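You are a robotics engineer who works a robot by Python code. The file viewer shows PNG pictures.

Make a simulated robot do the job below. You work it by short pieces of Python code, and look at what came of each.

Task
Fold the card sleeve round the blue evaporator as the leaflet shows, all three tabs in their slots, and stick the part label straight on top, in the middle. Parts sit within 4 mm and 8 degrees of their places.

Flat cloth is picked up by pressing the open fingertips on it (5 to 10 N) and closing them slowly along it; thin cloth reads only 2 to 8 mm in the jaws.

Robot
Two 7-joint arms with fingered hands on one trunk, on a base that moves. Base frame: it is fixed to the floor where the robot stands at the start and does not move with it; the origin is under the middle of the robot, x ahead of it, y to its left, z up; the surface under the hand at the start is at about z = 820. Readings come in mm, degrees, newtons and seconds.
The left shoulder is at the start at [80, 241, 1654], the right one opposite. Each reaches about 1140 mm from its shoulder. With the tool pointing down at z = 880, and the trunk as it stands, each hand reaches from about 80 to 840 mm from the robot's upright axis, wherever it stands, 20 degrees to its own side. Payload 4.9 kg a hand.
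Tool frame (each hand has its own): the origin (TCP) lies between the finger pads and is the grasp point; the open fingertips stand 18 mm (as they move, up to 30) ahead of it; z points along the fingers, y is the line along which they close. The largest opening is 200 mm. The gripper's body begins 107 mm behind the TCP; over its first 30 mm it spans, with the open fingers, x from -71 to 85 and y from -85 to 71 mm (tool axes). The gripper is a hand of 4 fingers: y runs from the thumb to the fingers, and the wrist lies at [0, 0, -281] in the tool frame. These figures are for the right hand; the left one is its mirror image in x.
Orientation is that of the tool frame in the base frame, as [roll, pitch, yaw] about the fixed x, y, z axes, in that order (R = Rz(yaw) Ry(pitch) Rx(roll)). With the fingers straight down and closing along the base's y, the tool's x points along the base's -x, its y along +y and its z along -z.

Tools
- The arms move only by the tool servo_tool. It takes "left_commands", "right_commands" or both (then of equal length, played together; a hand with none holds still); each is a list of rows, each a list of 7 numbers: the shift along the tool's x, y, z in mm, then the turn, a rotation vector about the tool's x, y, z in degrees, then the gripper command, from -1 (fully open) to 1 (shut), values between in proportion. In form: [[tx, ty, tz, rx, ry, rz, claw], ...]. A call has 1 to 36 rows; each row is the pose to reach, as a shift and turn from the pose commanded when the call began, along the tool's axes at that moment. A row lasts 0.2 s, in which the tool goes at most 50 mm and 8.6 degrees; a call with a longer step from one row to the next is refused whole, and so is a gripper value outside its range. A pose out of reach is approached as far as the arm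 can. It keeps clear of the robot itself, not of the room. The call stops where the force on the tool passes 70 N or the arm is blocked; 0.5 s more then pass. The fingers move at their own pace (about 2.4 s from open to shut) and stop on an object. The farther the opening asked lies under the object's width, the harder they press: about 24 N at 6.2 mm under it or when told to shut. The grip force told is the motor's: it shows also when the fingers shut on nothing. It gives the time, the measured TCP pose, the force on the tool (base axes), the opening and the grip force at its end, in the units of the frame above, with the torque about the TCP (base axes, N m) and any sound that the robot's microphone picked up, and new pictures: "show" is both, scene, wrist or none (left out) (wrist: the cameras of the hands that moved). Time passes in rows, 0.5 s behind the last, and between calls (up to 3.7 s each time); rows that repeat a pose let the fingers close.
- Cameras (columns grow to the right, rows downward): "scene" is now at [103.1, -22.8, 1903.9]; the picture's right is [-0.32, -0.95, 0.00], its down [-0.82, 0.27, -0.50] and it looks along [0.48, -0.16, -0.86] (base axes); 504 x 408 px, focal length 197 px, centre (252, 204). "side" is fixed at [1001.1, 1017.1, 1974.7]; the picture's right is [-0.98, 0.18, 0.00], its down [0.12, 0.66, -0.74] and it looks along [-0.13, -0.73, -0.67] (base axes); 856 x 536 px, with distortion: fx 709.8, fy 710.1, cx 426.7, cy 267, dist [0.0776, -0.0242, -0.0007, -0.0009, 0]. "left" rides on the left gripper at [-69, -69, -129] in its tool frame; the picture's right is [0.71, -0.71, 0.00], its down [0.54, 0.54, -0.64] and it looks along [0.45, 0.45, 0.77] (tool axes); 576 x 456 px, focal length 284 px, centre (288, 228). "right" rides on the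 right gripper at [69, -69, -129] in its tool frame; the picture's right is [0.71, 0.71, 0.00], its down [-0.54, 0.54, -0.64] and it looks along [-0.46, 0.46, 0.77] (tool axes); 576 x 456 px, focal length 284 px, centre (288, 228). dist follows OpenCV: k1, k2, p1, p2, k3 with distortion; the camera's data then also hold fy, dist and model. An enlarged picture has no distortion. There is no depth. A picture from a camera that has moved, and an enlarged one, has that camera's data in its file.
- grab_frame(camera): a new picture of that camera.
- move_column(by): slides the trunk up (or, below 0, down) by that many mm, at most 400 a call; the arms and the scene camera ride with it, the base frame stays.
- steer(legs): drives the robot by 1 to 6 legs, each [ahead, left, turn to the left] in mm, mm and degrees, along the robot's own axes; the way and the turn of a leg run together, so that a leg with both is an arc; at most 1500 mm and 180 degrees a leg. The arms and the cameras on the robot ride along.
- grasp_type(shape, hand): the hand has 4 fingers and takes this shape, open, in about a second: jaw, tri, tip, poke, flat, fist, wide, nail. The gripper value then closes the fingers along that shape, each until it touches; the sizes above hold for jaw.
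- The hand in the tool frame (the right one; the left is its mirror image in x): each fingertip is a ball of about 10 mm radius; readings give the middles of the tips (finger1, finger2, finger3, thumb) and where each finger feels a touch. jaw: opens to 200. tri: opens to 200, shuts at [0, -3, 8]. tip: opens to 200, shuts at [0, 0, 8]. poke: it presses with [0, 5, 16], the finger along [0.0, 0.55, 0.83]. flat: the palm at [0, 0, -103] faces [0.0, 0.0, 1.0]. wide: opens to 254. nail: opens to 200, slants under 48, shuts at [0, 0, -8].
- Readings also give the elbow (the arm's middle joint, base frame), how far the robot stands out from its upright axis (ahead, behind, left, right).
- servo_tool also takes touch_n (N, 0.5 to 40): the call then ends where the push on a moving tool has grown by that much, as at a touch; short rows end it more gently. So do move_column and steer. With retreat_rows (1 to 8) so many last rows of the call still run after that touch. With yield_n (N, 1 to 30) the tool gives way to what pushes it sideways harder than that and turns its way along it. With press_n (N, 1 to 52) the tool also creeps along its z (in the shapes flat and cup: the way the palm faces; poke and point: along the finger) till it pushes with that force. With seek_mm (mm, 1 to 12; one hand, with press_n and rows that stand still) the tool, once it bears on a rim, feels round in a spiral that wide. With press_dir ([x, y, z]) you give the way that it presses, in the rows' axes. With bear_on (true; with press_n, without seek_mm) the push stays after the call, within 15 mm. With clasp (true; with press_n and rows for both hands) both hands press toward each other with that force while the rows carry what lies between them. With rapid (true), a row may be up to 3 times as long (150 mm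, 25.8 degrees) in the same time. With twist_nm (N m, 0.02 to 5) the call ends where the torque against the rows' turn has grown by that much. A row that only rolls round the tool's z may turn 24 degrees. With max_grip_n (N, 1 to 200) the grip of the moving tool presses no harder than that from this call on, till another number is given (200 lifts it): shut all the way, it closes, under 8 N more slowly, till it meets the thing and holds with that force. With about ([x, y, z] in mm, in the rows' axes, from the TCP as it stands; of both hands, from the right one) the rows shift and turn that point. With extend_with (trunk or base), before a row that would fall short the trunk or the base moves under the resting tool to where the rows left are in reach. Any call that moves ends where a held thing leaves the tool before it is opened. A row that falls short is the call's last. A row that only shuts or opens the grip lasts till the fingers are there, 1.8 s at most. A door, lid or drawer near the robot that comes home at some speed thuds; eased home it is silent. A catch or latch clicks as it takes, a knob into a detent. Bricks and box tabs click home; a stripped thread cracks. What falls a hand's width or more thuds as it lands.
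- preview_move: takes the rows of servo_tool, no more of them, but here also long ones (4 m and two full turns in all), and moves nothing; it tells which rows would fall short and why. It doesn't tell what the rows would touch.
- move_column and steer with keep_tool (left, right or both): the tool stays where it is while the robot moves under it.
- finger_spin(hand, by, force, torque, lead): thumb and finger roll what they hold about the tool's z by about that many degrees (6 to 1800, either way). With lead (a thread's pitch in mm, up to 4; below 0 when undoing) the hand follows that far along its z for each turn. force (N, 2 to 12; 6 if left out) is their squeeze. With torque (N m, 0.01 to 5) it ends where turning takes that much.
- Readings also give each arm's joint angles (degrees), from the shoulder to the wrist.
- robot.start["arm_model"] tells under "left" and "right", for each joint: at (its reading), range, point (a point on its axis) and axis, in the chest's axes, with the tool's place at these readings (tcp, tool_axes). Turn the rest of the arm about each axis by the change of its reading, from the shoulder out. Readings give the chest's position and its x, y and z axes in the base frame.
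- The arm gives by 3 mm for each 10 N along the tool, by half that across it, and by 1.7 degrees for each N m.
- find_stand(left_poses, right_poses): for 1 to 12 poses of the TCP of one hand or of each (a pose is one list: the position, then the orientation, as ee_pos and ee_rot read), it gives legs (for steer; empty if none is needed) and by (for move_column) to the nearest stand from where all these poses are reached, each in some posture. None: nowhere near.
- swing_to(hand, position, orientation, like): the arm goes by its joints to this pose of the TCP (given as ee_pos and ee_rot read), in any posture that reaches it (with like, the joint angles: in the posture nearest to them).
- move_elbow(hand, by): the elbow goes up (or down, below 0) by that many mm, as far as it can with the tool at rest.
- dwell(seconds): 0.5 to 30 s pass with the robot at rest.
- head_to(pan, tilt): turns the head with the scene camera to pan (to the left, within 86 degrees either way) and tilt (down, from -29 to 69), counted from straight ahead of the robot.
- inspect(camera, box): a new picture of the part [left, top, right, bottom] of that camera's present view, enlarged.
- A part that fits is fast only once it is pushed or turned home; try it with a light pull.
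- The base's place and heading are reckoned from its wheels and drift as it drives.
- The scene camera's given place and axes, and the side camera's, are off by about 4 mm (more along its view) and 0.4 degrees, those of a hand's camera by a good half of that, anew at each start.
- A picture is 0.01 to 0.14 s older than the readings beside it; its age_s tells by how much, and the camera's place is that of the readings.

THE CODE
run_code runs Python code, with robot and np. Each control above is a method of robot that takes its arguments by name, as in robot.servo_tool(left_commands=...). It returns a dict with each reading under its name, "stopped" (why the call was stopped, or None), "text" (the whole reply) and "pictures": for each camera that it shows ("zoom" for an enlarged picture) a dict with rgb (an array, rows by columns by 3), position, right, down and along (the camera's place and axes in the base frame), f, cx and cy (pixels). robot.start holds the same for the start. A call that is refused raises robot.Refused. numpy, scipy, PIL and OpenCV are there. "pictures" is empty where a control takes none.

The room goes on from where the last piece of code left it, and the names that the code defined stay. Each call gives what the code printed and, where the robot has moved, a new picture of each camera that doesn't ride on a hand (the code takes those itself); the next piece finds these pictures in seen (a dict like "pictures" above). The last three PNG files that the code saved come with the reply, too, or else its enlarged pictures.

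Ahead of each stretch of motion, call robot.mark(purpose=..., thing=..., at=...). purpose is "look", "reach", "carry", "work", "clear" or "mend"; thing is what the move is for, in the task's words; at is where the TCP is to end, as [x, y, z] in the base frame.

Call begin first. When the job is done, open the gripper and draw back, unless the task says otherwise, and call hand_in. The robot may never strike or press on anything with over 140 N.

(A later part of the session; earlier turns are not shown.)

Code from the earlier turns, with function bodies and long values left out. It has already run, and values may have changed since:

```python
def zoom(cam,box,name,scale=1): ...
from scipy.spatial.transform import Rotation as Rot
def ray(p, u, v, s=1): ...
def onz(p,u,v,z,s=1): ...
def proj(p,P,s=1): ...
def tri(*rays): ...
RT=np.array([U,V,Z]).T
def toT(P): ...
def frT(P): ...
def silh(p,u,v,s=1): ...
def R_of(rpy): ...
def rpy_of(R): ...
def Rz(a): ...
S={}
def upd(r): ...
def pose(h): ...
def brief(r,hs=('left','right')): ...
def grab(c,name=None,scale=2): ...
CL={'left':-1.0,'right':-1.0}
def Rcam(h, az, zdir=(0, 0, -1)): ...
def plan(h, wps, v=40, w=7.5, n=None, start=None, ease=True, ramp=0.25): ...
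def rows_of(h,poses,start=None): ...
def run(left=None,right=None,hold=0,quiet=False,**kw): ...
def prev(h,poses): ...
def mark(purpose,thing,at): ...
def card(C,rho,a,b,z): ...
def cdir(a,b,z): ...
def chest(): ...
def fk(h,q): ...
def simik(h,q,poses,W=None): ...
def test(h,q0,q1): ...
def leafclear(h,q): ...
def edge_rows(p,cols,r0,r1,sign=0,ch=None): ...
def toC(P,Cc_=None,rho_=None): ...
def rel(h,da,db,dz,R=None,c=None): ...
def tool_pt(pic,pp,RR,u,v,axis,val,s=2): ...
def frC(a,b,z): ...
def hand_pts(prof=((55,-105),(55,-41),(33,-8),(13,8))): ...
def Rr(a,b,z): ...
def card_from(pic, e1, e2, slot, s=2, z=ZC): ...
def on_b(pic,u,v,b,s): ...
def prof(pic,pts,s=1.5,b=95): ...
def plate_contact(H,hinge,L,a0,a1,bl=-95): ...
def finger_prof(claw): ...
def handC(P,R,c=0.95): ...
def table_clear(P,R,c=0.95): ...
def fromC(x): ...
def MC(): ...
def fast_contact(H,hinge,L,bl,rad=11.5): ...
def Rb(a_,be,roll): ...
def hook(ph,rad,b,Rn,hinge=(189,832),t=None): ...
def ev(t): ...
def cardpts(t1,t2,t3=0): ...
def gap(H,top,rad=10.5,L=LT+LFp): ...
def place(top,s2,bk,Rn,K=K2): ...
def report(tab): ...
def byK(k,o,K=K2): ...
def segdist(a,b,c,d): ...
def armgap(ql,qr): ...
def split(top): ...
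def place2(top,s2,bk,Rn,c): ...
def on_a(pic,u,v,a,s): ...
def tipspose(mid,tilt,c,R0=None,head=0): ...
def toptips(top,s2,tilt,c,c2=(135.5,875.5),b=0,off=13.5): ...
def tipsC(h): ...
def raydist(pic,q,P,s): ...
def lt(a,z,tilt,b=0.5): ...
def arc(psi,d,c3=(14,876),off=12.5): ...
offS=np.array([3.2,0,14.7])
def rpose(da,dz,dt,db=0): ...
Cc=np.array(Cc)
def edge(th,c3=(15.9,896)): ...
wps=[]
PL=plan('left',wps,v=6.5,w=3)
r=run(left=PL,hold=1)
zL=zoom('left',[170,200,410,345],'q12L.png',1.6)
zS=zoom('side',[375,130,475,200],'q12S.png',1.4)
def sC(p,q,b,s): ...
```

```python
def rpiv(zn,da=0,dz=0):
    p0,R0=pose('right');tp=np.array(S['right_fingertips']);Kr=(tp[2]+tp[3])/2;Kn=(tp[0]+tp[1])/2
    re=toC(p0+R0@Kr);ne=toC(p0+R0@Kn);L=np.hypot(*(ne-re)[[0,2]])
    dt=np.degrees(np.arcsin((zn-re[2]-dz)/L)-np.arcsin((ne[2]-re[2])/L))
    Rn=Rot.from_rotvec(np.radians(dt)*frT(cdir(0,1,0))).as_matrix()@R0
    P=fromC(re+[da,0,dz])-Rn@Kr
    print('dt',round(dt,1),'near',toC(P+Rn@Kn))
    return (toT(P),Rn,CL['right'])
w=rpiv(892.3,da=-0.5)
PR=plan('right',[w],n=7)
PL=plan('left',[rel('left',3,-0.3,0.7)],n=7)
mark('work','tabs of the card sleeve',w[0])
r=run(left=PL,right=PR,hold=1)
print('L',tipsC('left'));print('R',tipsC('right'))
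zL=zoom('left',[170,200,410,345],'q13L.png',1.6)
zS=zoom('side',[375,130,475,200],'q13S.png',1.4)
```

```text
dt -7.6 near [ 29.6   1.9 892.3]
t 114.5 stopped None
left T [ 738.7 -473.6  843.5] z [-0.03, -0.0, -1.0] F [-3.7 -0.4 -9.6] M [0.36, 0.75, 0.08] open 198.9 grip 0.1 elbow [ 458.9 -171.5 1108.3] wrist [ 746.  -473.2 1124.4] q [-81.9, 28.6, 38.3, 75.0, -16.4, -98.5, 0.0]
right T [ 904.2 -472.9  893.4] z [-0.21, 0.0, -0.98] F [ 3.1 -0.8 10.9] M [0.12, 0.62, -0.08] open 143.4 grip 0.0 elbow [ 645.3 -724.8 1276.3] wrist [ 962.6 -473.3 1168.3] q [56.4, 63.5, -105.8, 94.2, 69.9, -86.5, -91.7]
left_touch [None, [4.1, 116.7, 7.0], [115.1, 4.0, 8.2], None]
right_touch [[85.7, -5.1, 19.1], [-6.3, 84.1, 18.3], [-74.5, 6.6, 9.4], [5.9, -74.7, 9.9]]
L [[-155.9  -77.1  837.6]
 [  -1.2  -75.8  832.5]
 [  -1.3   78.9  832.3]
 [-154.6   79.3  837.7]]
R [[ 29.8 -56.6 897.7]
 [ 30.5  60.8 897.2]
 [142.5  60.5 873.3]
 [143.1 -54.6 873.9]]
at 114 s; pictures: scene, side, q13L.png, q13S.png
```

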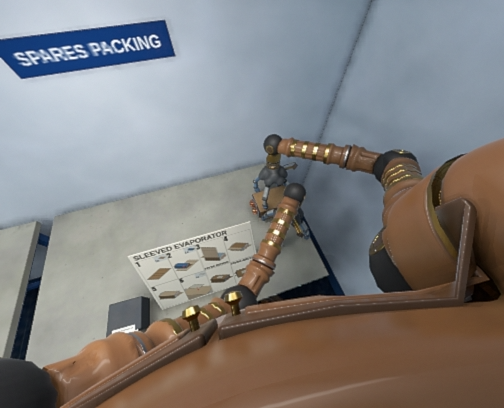

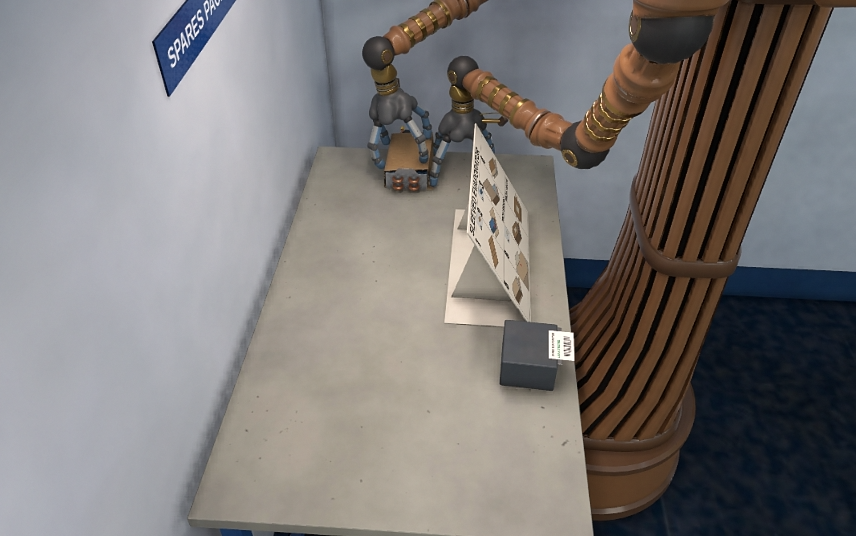

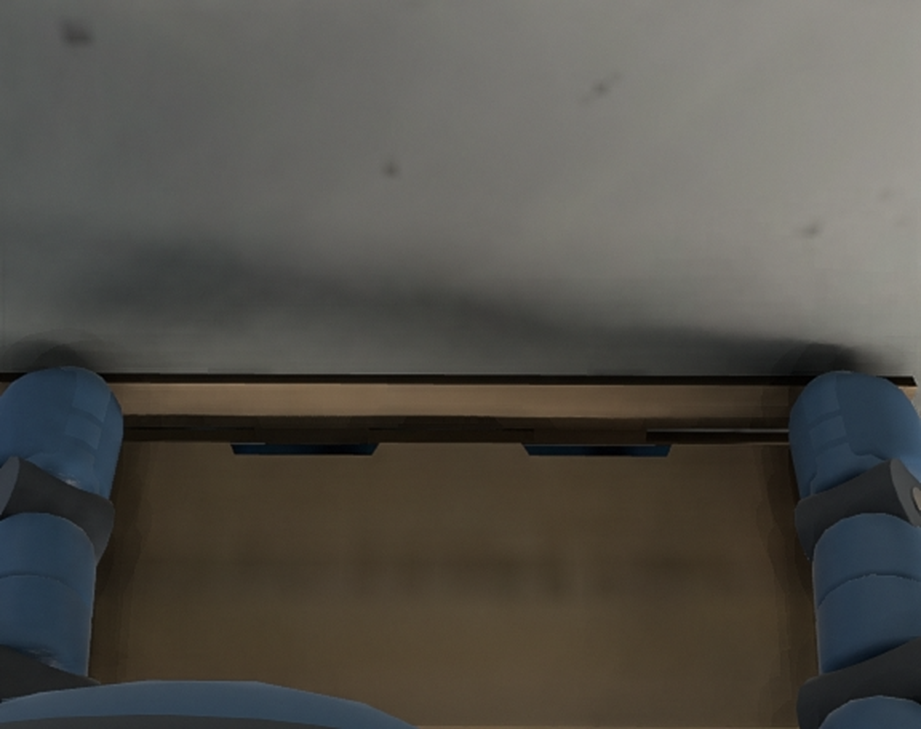

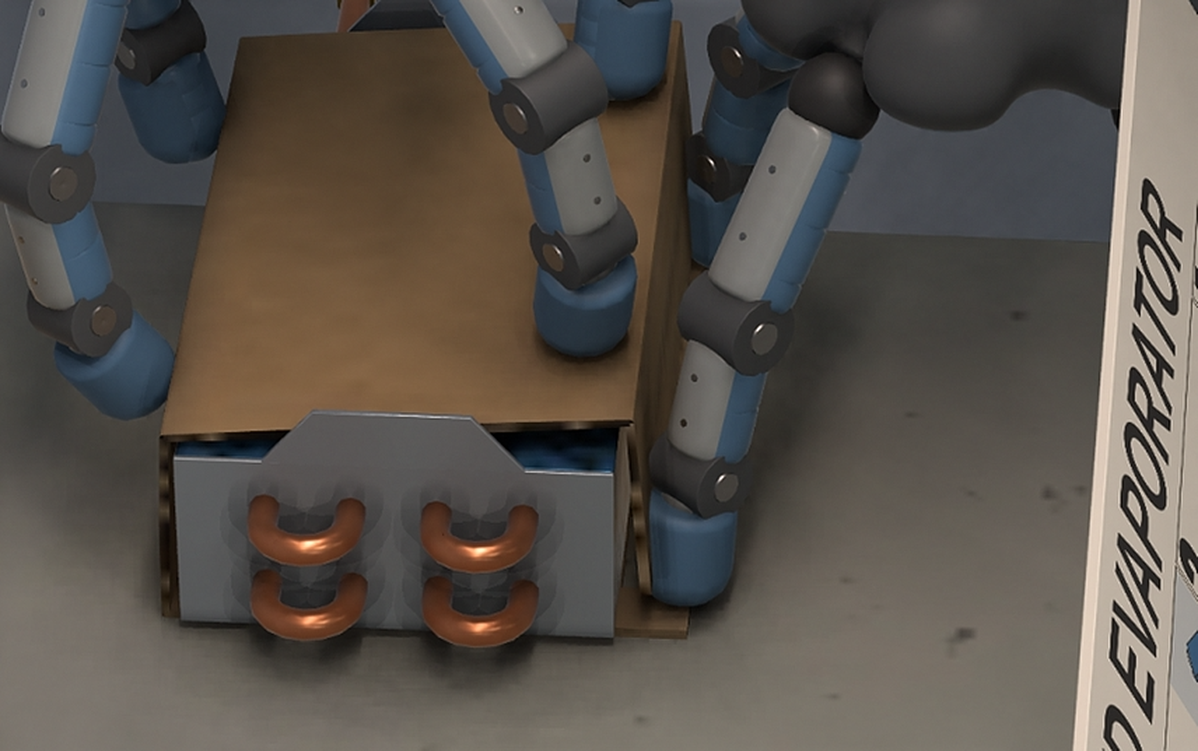

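```python
for nm,q in dict(c2top=(162,435),c3top=(632,420),flapend_out=(652,592),flapend_in=(640,593),strip_top=(688,626)).items():
    print(nm,sC(zS,q,95,1.4))
p,R=pose('left');print([toC(p+R@np.array(t)) for t in r['left_touch'] if t is not None],S['left_fingertips'])
print('strip top',[toC(onz(zL,*q,823,1.6)) for q in [(0,382),(450,384),(915,387)]])
print('slots',[toC(onz(zL,*q,823,1.6)) for q in [(367,428),(533,429),(646,430)]])
z2=zoom('side',[418,165,450,197],'q14S.png',1.2)
z3=zoom('left',[345,265,425,325],'q14L.png',1.6)
z4=zoom('left',[150,265,230,325],'q14Lb.png',1.6)
```

```text
c2top [134.2  95.  876.5]
c3top [ 13.8  95.  887.3]
flapend_out [  8.5  95.  834.3]
flapend_in [ 11.6  95.  833.9]
strip_top [ -0.9  95.  824.1]
[array([  8.2, -78. , 834.4]), array([  6.7,  80.1, 833. ])] [[-111.1, -0.2, 8.0], [-0.9, 108.5, 9.1], [108.6, -0.7, 9.1], [0.6, -109.7, 7.7]]
strip top [array([ -0.4, -93.5, 823. ]), array([  0. ,  -0.3, 823. ]), array([  0.8,  96.2, 823. ])]
slots [array([ 14.2, -18.2, 823. ]), array([ 14.4,  17.5, 823. ]), array([ 14.7,  41.9, 823. ])]
at 114 s; pictures: q14S.png, q14L.png, q14Lb.png
```

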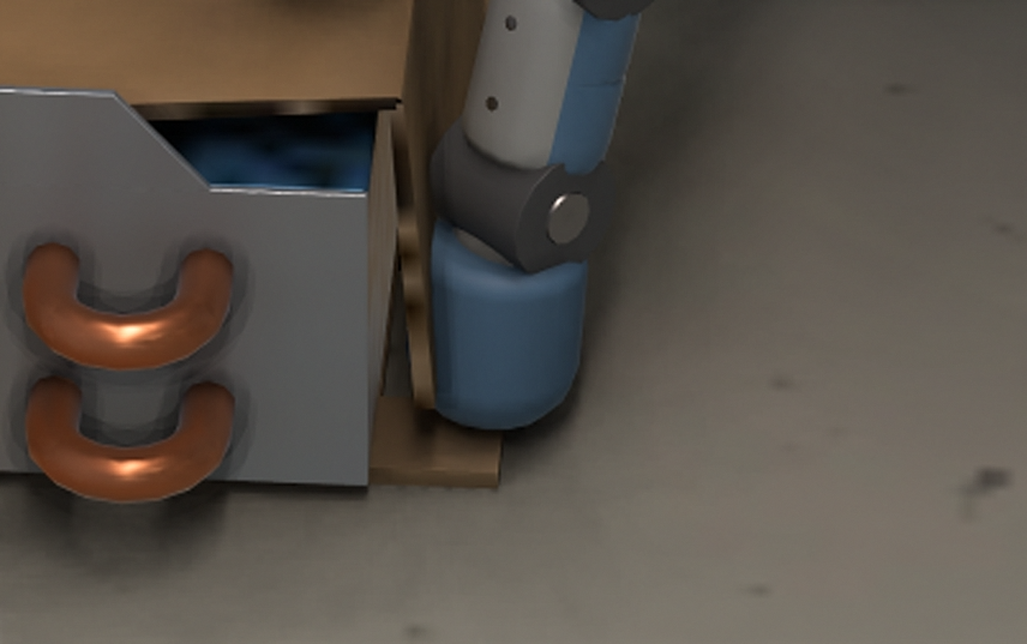

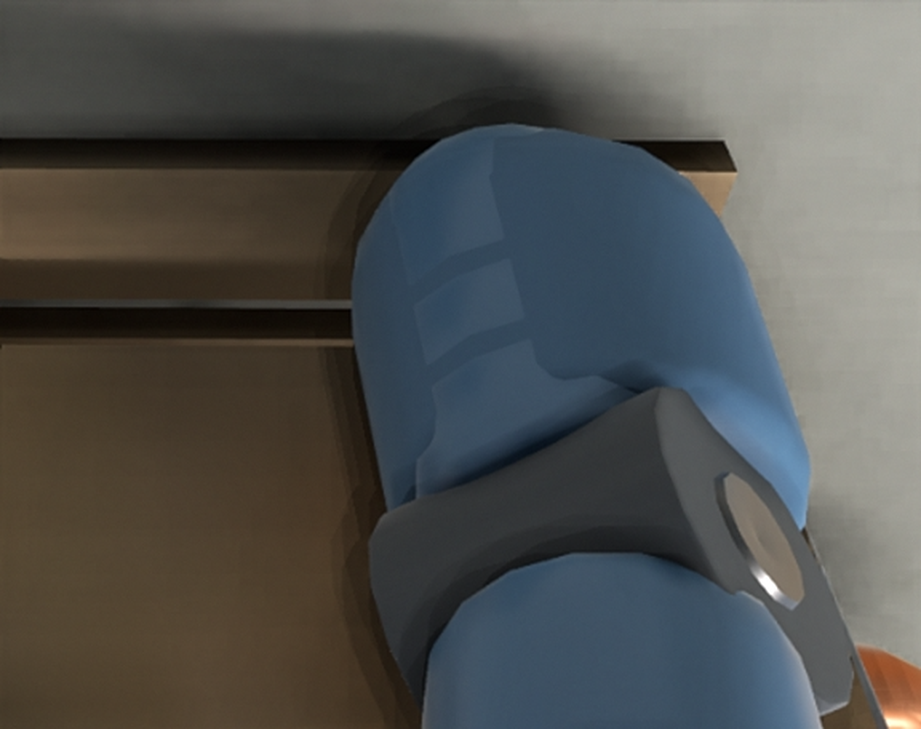

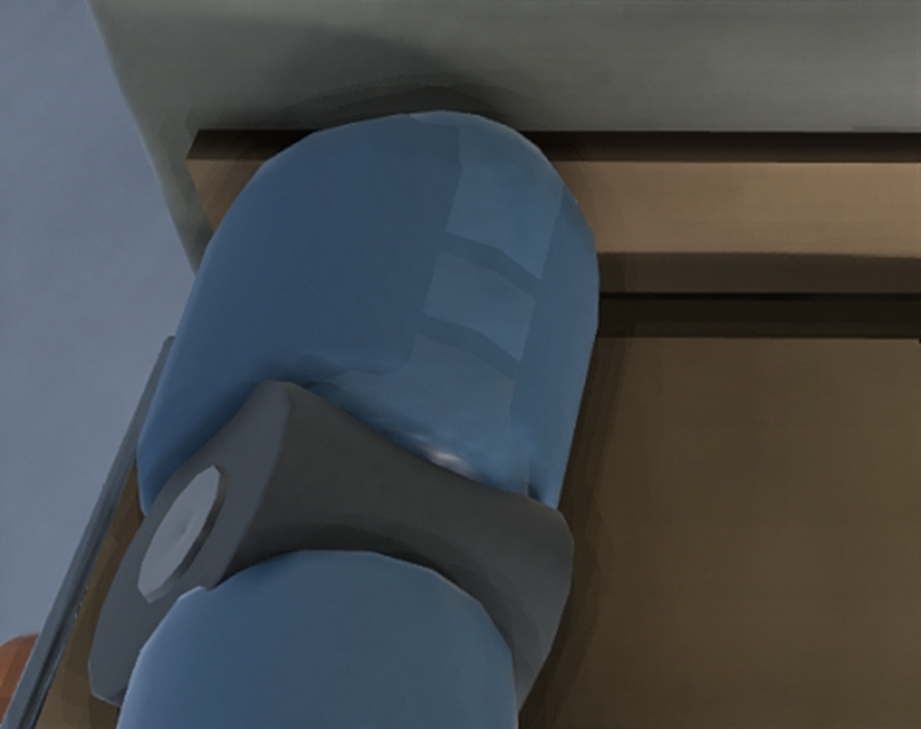

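```python
def lpiv(dt,da=0,dz=0,db=0):
    p0,R0=pose('left');K=(np.array(S['left_fingertips'][1])+np.array(S['left_fingertips'][2]))/2
    t=toC(p0+R0@K);Rn=Rot.from_rotvec(np.radians(dt)*frT(cdir(0,1,0))).as_matrix()@R0
    return (toT(fromC(t+[da,db,dz])-Rn@K),Rn,-1)
w=lpiv(8,da=-0.5,dz=0.5);print(w[0],RT.T@w[1][:,2])
PL=plan('left',[w],n=6)
qs=simik('left',S['left_joint angles'],PL);print(qs[-1],leafclear('left',S['left_joint angles']),leafclear('left',qs[-1]),armgap(qs[-1],S['right_joint angles']))
```

```text
[ 740.5 -473.6  854.5] [-0.2 -0.  -1. ]
[ -77.3   33.2   40.    69.5  -14.3 -102.8   -3.7] (array([238.6, 109.7, 183.4]), array([ 454.5, -171.4, 1109.1])) (array([224.9,  94.9, 193.6]), array([ 480.3, -193.7, 1129.2])) 127
at 114 s; pictures: none, as the robot has not moved
```

```python
mark('work','tabs of the card sleeve',w[0])
r=run(left=PL,hold=1)
brief(r,['right']);print(r.get('right_touch'))
print('L',tipsC('left'));print('R',tipsC('right'))
p,R=pose('left');print([toC(p+R@np.array(t)) for t in r.get('left_touch',[]) if t is not None])
zL=zoom('left',[170,200,410,345],'q15L.png',1.6)
zS=zoom('side',[375,130,475,200],'q15S.png',1.4)
```

```text
t 116.3 stopped None
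left T [ 739.7 -473.8  854. ] z [-0.16, -0.0, -0.99] F [-4.1  1.2 -7.4] M [0.15, 0.63, 0.22] open 198.9 grip 0.0 elbow [ 478.7 -184.6 1126.6] wrist [ 784.9 -473.4 1131.3] q [-78.3, 32.3, 39.8, 70.9, -13.8, -103.1, -3.0]
left_touch [None, [5.8, 118.3, 6.4], [117.8, 5.7, 6.1], None]
right_touch [[84.2, -7.3, 18.4], [-6.0, 84.2, 19.2], [-76.2, 6.4, 9.3], [6.4, -76.4, 9.8]]
t 116.3 stopped None
right T [ 903.7 -473.9  893.5] z [-0.2, 0.0, -0.98] F [ 4.6 -0.1  9.3] M [0.03, 0.43, 0.02] open 143.9 grip 0.1 elbow [ 646.4 -721.2 1275.5] wrist [ 960.5 -474.  1168.7] q [56.5, 63.5, -105.8, 94.2, 69.7, -86.2, -91.8]
[[84.2, -7.3, 18.4], [-6.0, 84.2, 19.2], [-76.2, 6.4, 9.3], [6.4, -76.4, 9.8]]
L [[-155.   -77.4  858.9]
 [  -0.7  -75.8  834.2]
 [  -1.6   79.3  833.2]
 [-153.7   79.   858.7]]
R [[ 30.1 -57.1 896.7]
 [ 30.1  59.9 896.9]
 [143.4  59.4 873.7]
 [143.5 -56.5 874.6]]
[array([  9.6, -78.2, 833.7]), array([  8.9,  80.6, 833.8])]
at 116 s; pictures: scene, side, q15L.png, q15S.png
```

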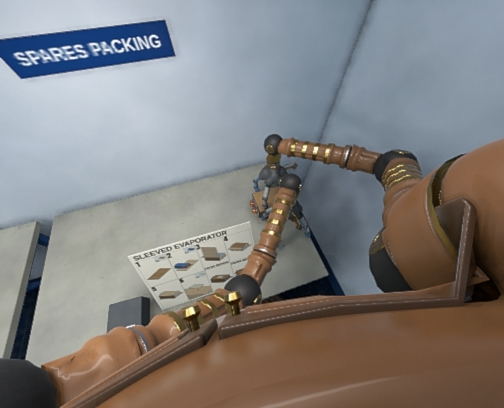

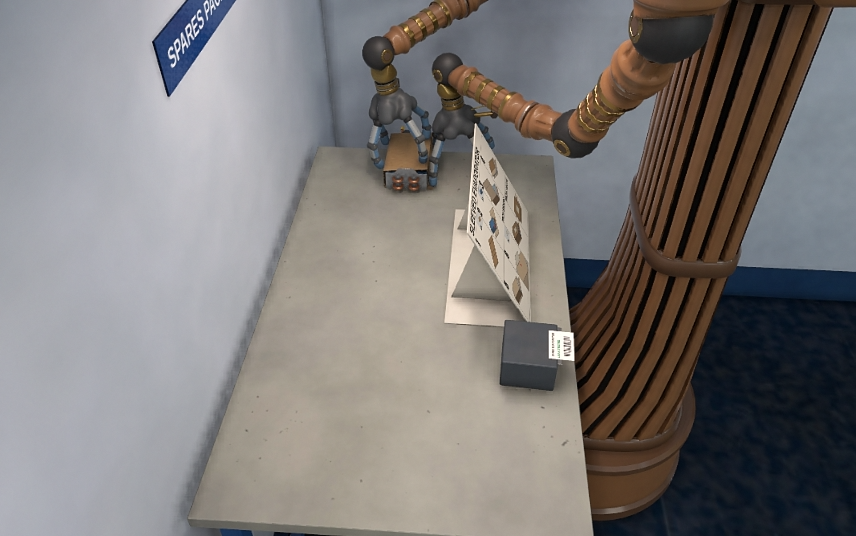

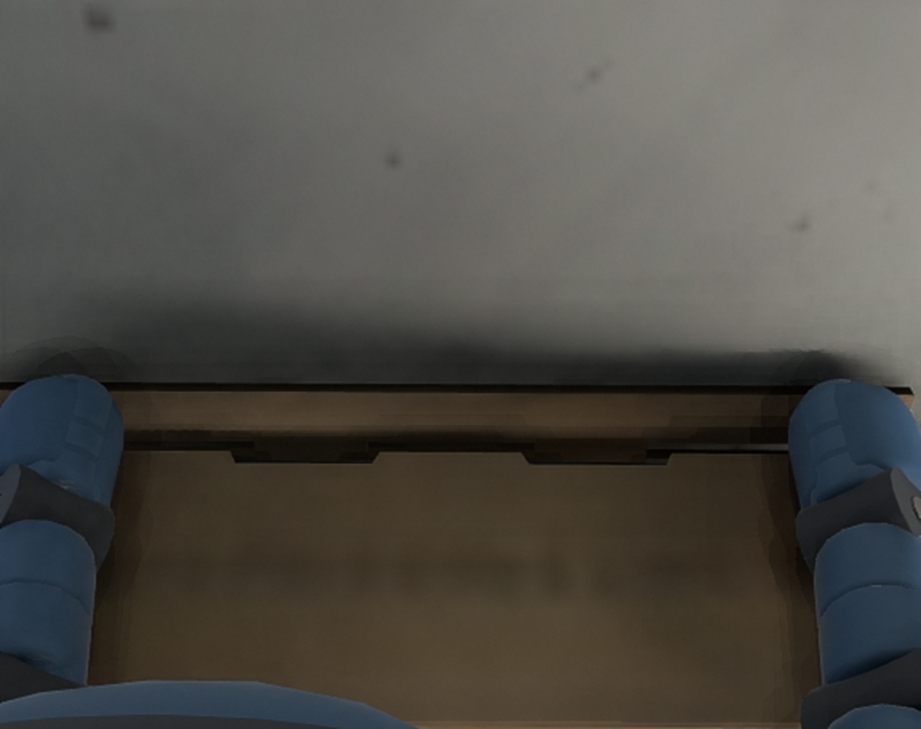

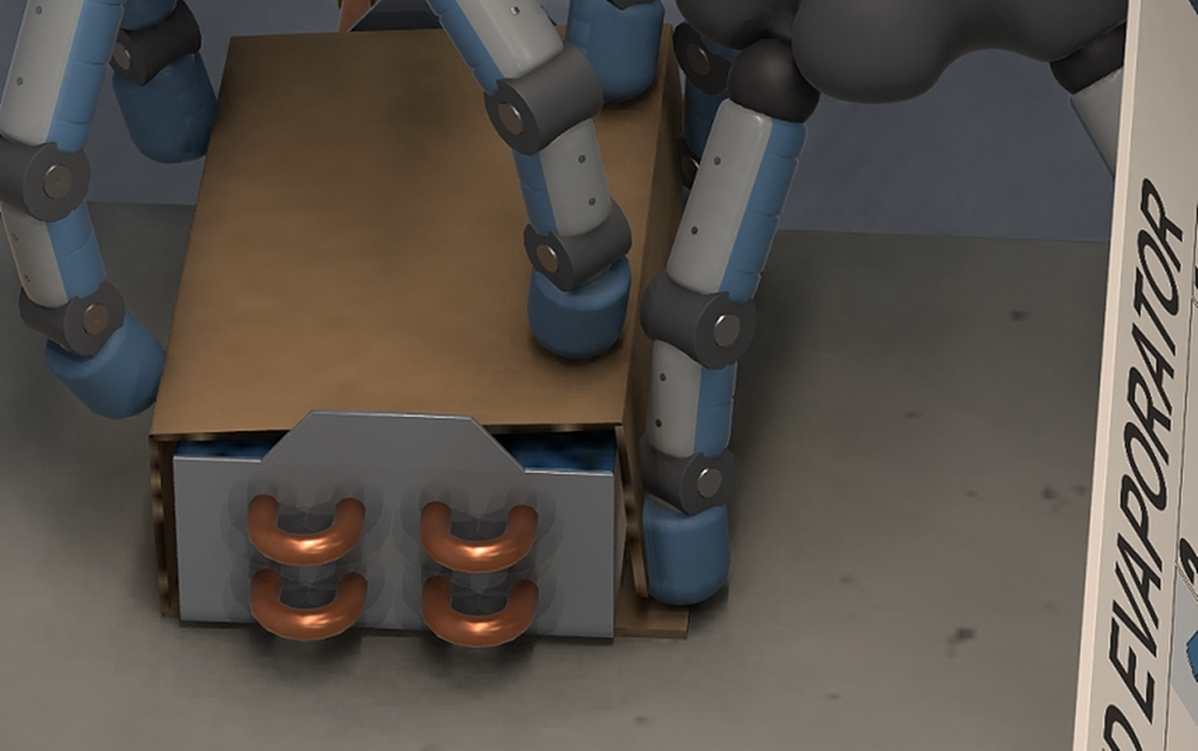

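```python
for nm,q in dict(c2top=(151,435),c3top=(622,422),flapend_out=(648,595),strip_top=(688,626)).items():
    print(nm,sC(zS,q,95,1.4))
zn=tipsC('right')[:2,2].mean()
w=rpiv(zn-1.5,da=-1,dz=-1)
PR=plan('right',[w],n=4,ease=False)
PL=plan('left',[rel('left',4,0,0.3)],n=4,ease=False)
mark('work','tabs of the card sleeve',toT(PL[-1][0]))
r=run(left=PL,right=PR,hold=2)
print('L',tipsC('left'));print('R',tipsC('right'))
p,R=pose('left');print([toC(p+R@np.array(t)) for t in r.get('left_touch',[]) if t is not None])
zL=zoom('left',[170,200,410,345],'q16L.png',1.6)
zS=zoom('side',[375,130,475,200],'q16S.png',1.4)
```

```text
c2top [137.   95.  876.3]
c3top [ 16.3  95.  886.5]
flapend_out [  9.6  95.  833.3]
strip_top [ -0.9  95.  824.1]
dt -0.3 near [ 29.    1.4 895.3]
t 118.0 stopped None
left T [ 742.  -474.5  854.9] z [-0.15, -0.0, -0.99] F [-7.4  0.2 -2.5] M [-0.02, 0.16, 0.07] open 199.2 grip 0.1 elbow [ 478.7 -184.6 1126.6] wrist [ 783.4 -473.9 1132.8] q [-78.2, 32.3, 39.4, 71.2, -14.2, -102.8, -3.1]
right T [ 903.4 -474.2  891.3] z [-0.19, -0.0, -0.98] F [5.2 0.1 4.9] M [-0.06, 0.02, 0.06] open 143.7 grip 0.1 elbow [ 642.8 -727.1 1276.9] wrist [ 955.7 -474.  1167.4] q [57.0, 63.5, -106.2, 95.1, 68.7, -85.7, -91.4]
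left_mean force [-7.16, 2.37, -2.71]
left_touch [None, [7.4, 113.7, -20.7], [112.7, 7.6, -20.9], None]
right_mean force [5.74, -1.43, 5.19]
right_touch [[82.9, -6.0, 19.0], None, [-77.2, 3.8, 8.6], [6.1, -77.1, 9.1]]
L [[-153.1  -77.7  858.8]
 [   1.   -78.9  835.5]
 [   1.3   78.4  835. ]
 [-151.2   78.7  858.4]]
R [[ 29.8 -55.  893.9]
 [ 29.6  59.5 893.7]
 [143.5  59.9 872.2]
 [143.5 -55.5 873.8]]
[array([ 13.7, -74.7, 863. ]), array([ 13.4,  74.7, 862.8])]
at 118 s; pictures: scene, side, q16L.png, q16S.png
```

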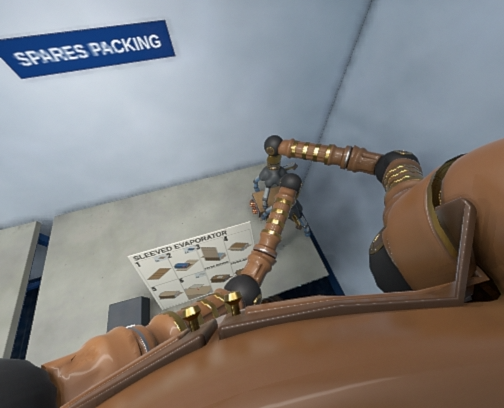

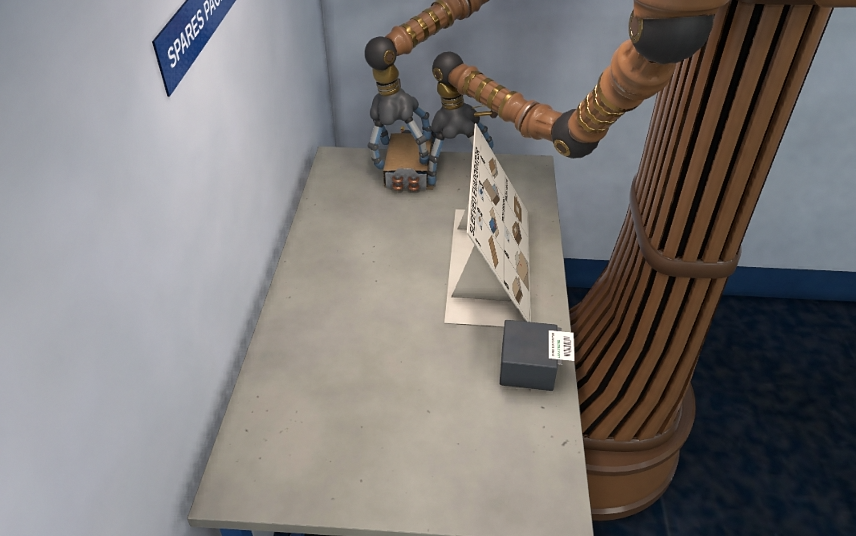

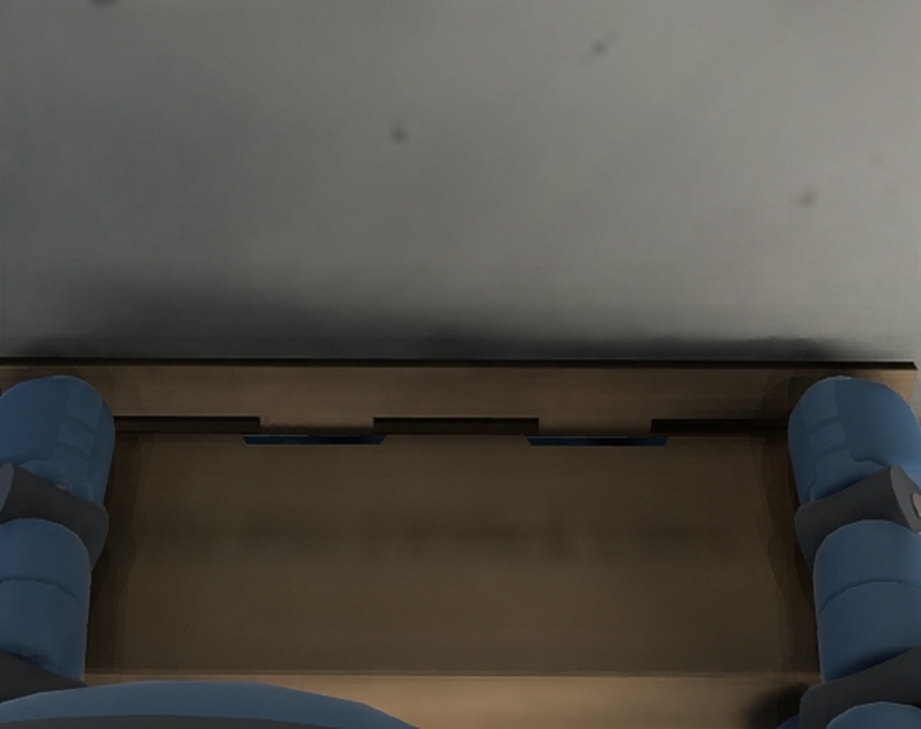

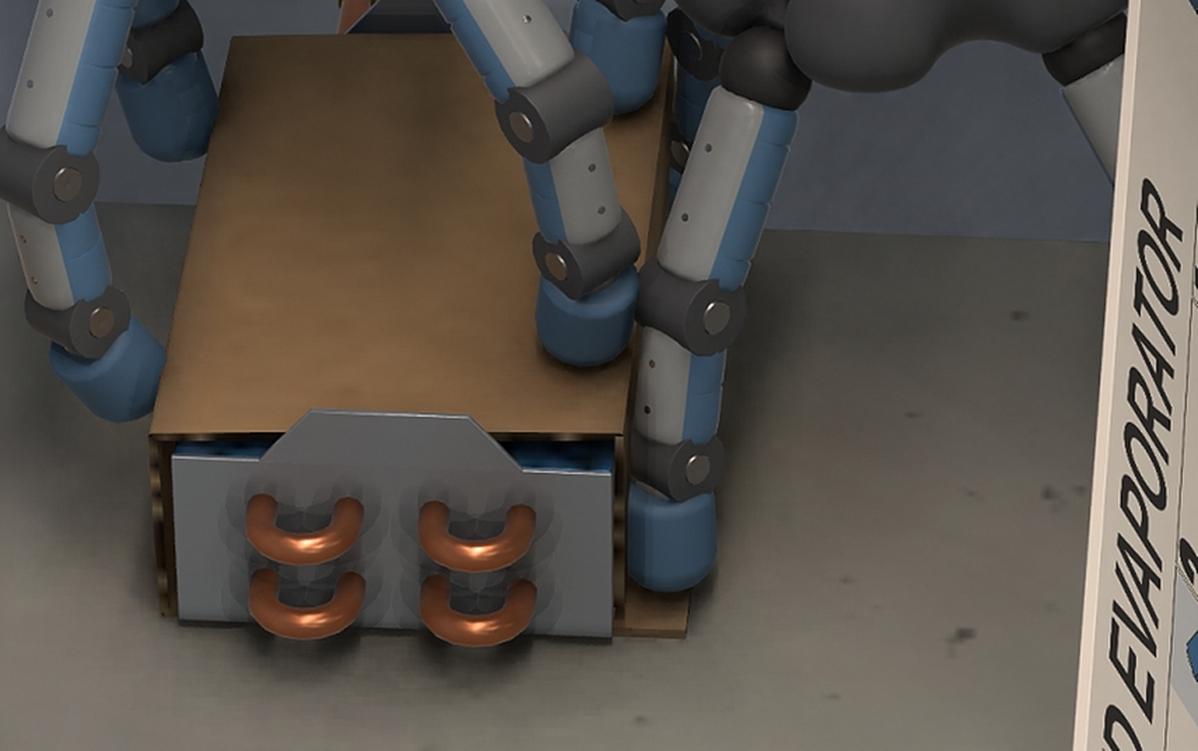

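```python
z2=zoom('side',[418,165,450,197],'q17S.png',1.2)
z3=zoom('left',[255,270,325,300],'q17L.png',1.6)
for nm,q in dict(c2top=(150,433),c3top=(622,432),flapend_out=(624,607),flapend_in=(613,607),strip_top=(686,625)).items():
    print(nm,sC(zS,q,95,1.4))
print('strip top',[toC(onz(zL,*q,823,1.6)) for q in [(0,365),(450,367),(917,370)]])
print('slots',[toC(onz(zL,*q,823,1.6)) for q in [(259,417),(374,418),(538,418),(652,419)]])
for z in (825,827,829): print(z,[toC(onz(zL,*q,z,1.6)) for q in [(244,434),(385,434),(527,435),(667,436)]])
```

```text
c2top [137.2  95.  876.9]
c3top [ 16.3  95.  883.5]
flapend_out [ 15.8  95.  829.2]
flapend_in [ 18.6  95.  829.1]
strip_top [ -0.3  95.  824.4]
strip top [array([ -0. , -97.4, 823. ]), array([  0.4,  -3.2, 823. ]), array([  1.1,  94.6, 823. ])]
slots [array([ 14.6, -44.5, 823. ]), array([ 14.8, -19.7, 823. ]), array([ 14.8,  15.8, 823. ]), array([ 15. ,  40.5, 823. ])]
825 [array([ 17.6, -47.7, 825. ]), array([ 17.6, -17.3, 825. ]), array([ 17.8,  13.4, 825. ]), array([ 18.1,  43.7, 825. ])]
827 [array([ 15.7, -47.2, 827. ]), array([ 15.6, -17.1, 827. ]), array([ 15.9,  13.3, 827. ]), array([ 16.1,  43.2, 827. ])]
829 [array([ 13.8, -46.7, 829. ]), array([ 13.7, -16.9, 829. ]), array([ 13.9,  13.1, 829. ]), array([ 14.2,  42.6, 829. ])]
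at 118 s; pictures: q17S.png, q17L.png
```

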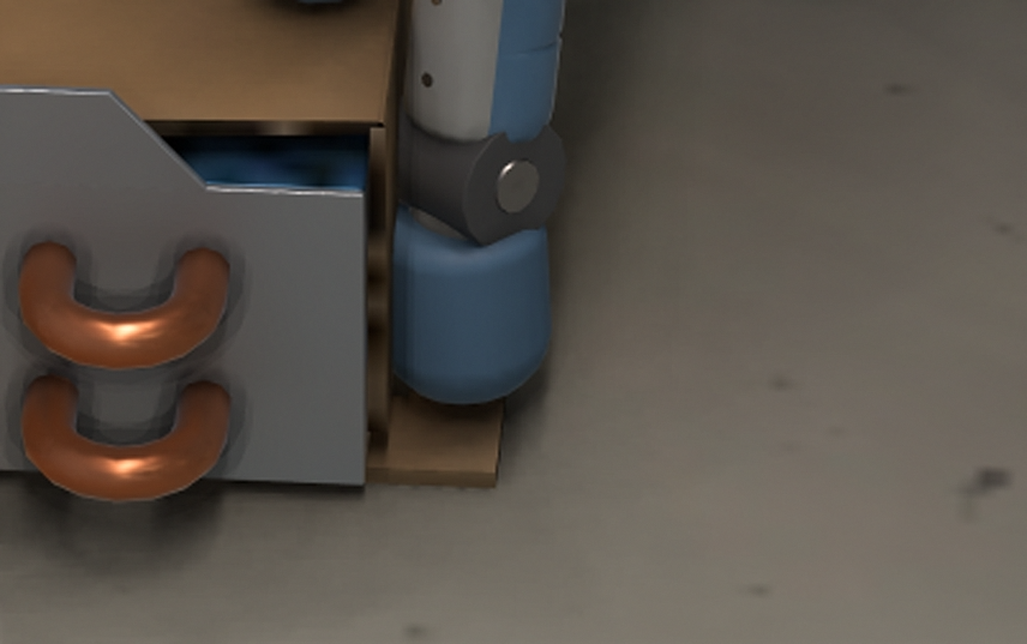

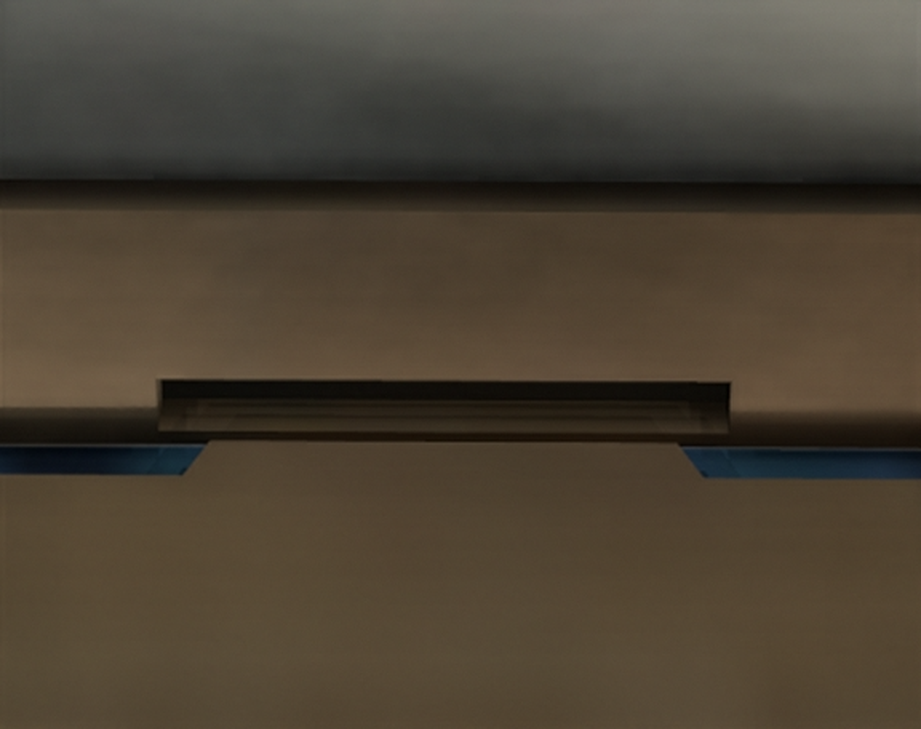

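```python
zn=tipsC('right')[:2,2].mean()
w=rpiv(zn-8,da=0,dz=-2.5)
PR=plan('right',[w],n=5,ease=False)
mark('work','tabs of the card sleeve',w[0])
r=run(right=PR,hold=2)
brief(r,['left']);print(r.get('left_touch'));print([l for l in r['text'].split('\n') if 'sound' in l or 'click' in l])
print('L',tipsC('left'));print('R',tipsC('right'))
zL=zoom('left',[170,200,410,345],'q18L.png',1.6)
z2=zoom('side',[418,165,450,197],'q18S.png',1.2)
```

```text
dt -2.8 near [ 28.8   2.3 885.8]
t 119.9 stopped None
right T [ 902.7 -473.8  889.9] z [-0.16, 0.0, -0.99] F [ 8.1  1.6 12.7] M [-0.02, 0.64, -0.07] open 144.5 grip 0.2 elbow [ 633.8 -730.3 1272.9] wrist [ 946.5 -474.6 1167.5] q [58.2, 63.2, -106.8, 96.5, 67.0, -84.4, -90.8]
left_mean force [-8.19, 1.59, -2.67]
left_touch [None, [8.3, 113.9, -21.1], [113.4, 7.5, -20.8], None]
right_mean force [7.86, -0.13, 13.42]
right_touch [[84.9, -4.9, 18.4], [-6.2, 85.5, 18.6], [-76.8, 4.6, 9.1], [6.3, -75.3, 8.3]]
t 119.9 stopped None
left T [ 741.6 -474.2  855. ] z [-0.15, -0.0, -0.99] F [-9.   0.  -3.2] M [-0.06, 0.15, 0.11] open 198.8 grip 0.0 elbow [ 477.8 -187.1 1128.2] wrist [ 783.  -473.7 1132.9] q [-78.1, 32.4, 39.4, 71.0, -14.2, -102.7, -3.2]
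[None, [8.3, 113.9, -21.1], [113.4, 7.5, -20.8], None]
[]
L [[-153.6  -77.3  858.9]
 [   1.2  -76.5  835.9]
 [   1.    78.5  835.1]
 [-151.5   79.2  858.5]]
R [[ 27.7 -56.  890.9]
 [ 28.8  59.9 890.8]
 [142.4  59.8 873.6]
 [143.7 -56.3 872.3]]
at 120 s; pictures: scene, side, q18L.png, q18S.png
```

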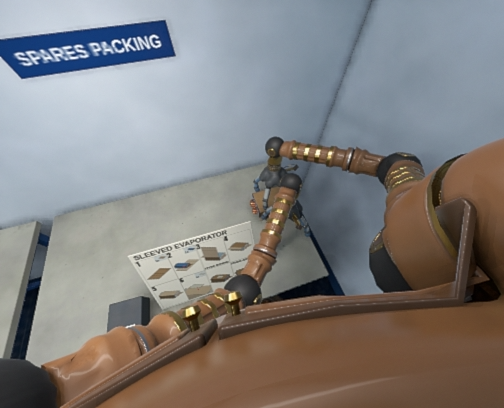

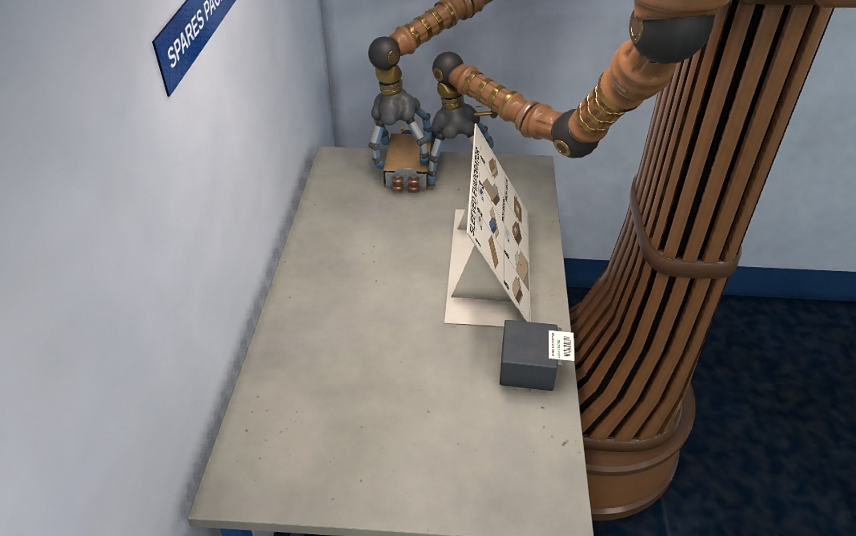

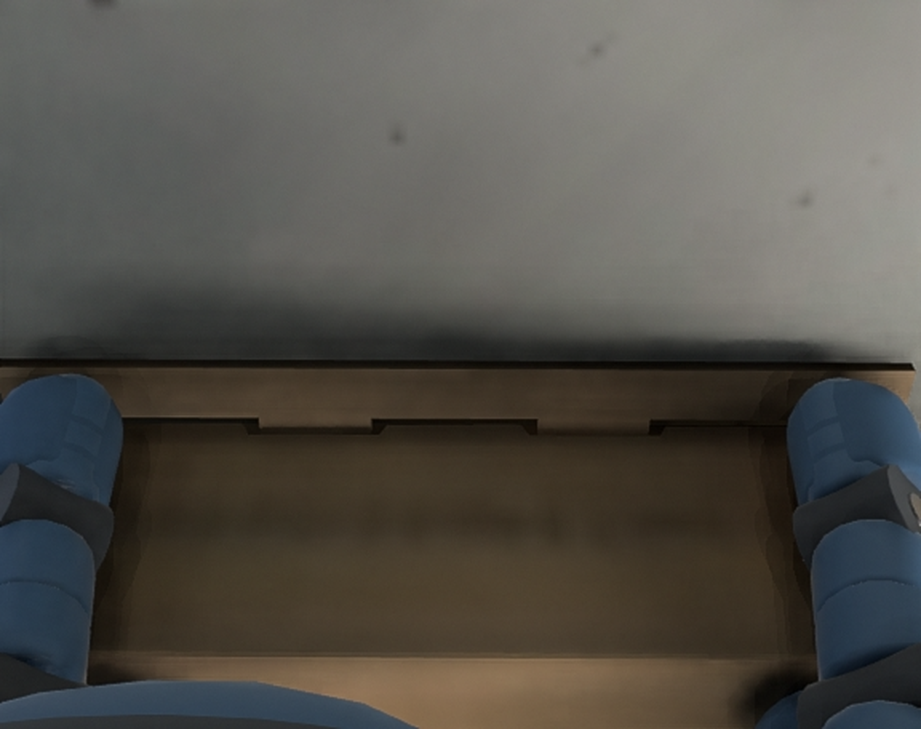

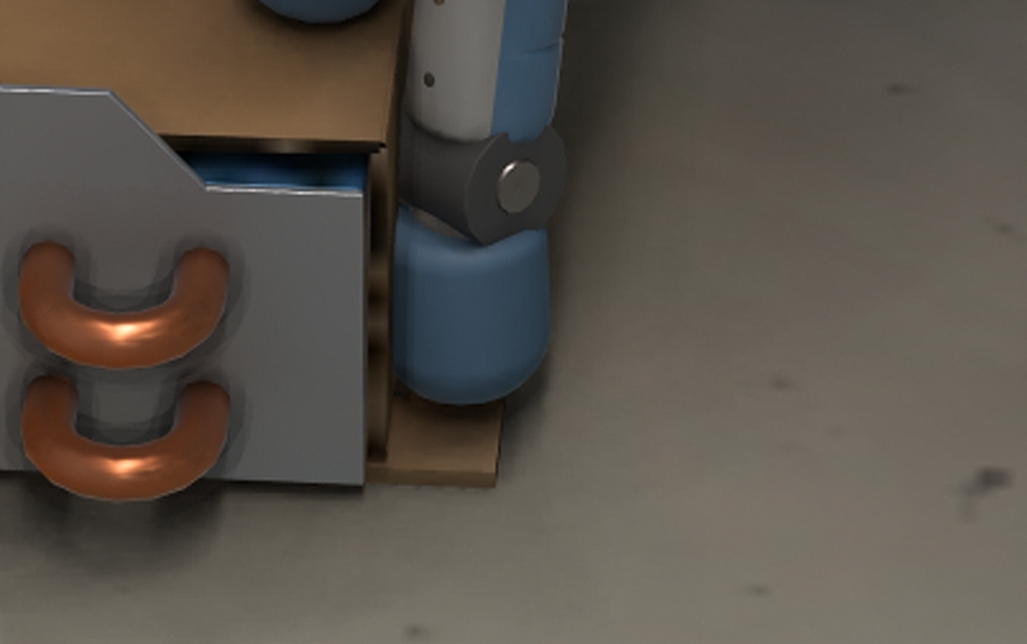

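```python
z3=zoom('left',[255,268,325,298],'q19L.png',1.6)
z4=zoom('left',[325,268,385,298],'q19Lb.png',1.6)
z5=zoom('side',[424,178,438,192],'q19S.png',1.2)
for nm,q in dict(c3top=(385,142),flapend_out=(386,459),flapend_in=(368,458),strip_top=(496,472),strip_bot=(495,486)).items():
    print(nm,sC(z2,q,95,1.2))
print(r['text'][-900:])
```

```text
c3top [ 15.8  95.  879.5]
flapend_out [ 15.6  95.  824. ]
flapend_in [ 18.2  95.  824. ]
strip_top [ -0.5  95.  822.6]
strip_bot [ -0.3  95.  820. ]
.5, 1128.2]
right_ee_pos: [754.1, -686.0, 889.9]
right_ee_rot: [173.5, -6.2, -149.2]
right_wrist_force: [8.2, -0.5, 12.7]
right_mean force: [7.86, -0.13, 13.42]
right_moment: [-0.02, 0.64, -0.07]
right_opening: 144.5
right_grasp_force: 0.2
right_shape: jaw
right_fingertips: [[82.3, 0.8, 8.1], [-0.8, 81.6, 8.3], [-81.6, -0.1, 7.6], [-0.2, -82.9, 8.4]]
right_touch: [[84.9, -4.9, 18.4], [-6.2, 85.5, 18.6], [-76.8, 4.6, 9.1], [6.3, -75.3, 8.3]]
right_joint angles: [58.2, 63.2, -106.8, 96.5, 67.0, -84.4, -90.8]
right_elbow: [429.2, -866.5, 1272.9]
right joints allow a turn about the tool's z of: [130.0, -80.0]
trunk travel left (down, up): [-504.0, 336.0]
robot x, y, heading: [265.3, -245.9, -15.2]
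stands out: [691.0, 300.0, 337.0, 645.0]
chest position: [267.7, -251.1, 1484.9]
chest axes: [[0.9664, -0.257, -0.0027], [0.257, 0.9664, 0.0024], [0.002, -0.003, 1.0]]
head pan, tilt: [-18.4, 59.6]
at 120 s; pictures: q19L.png, q19Lb.png, q19S.png
```

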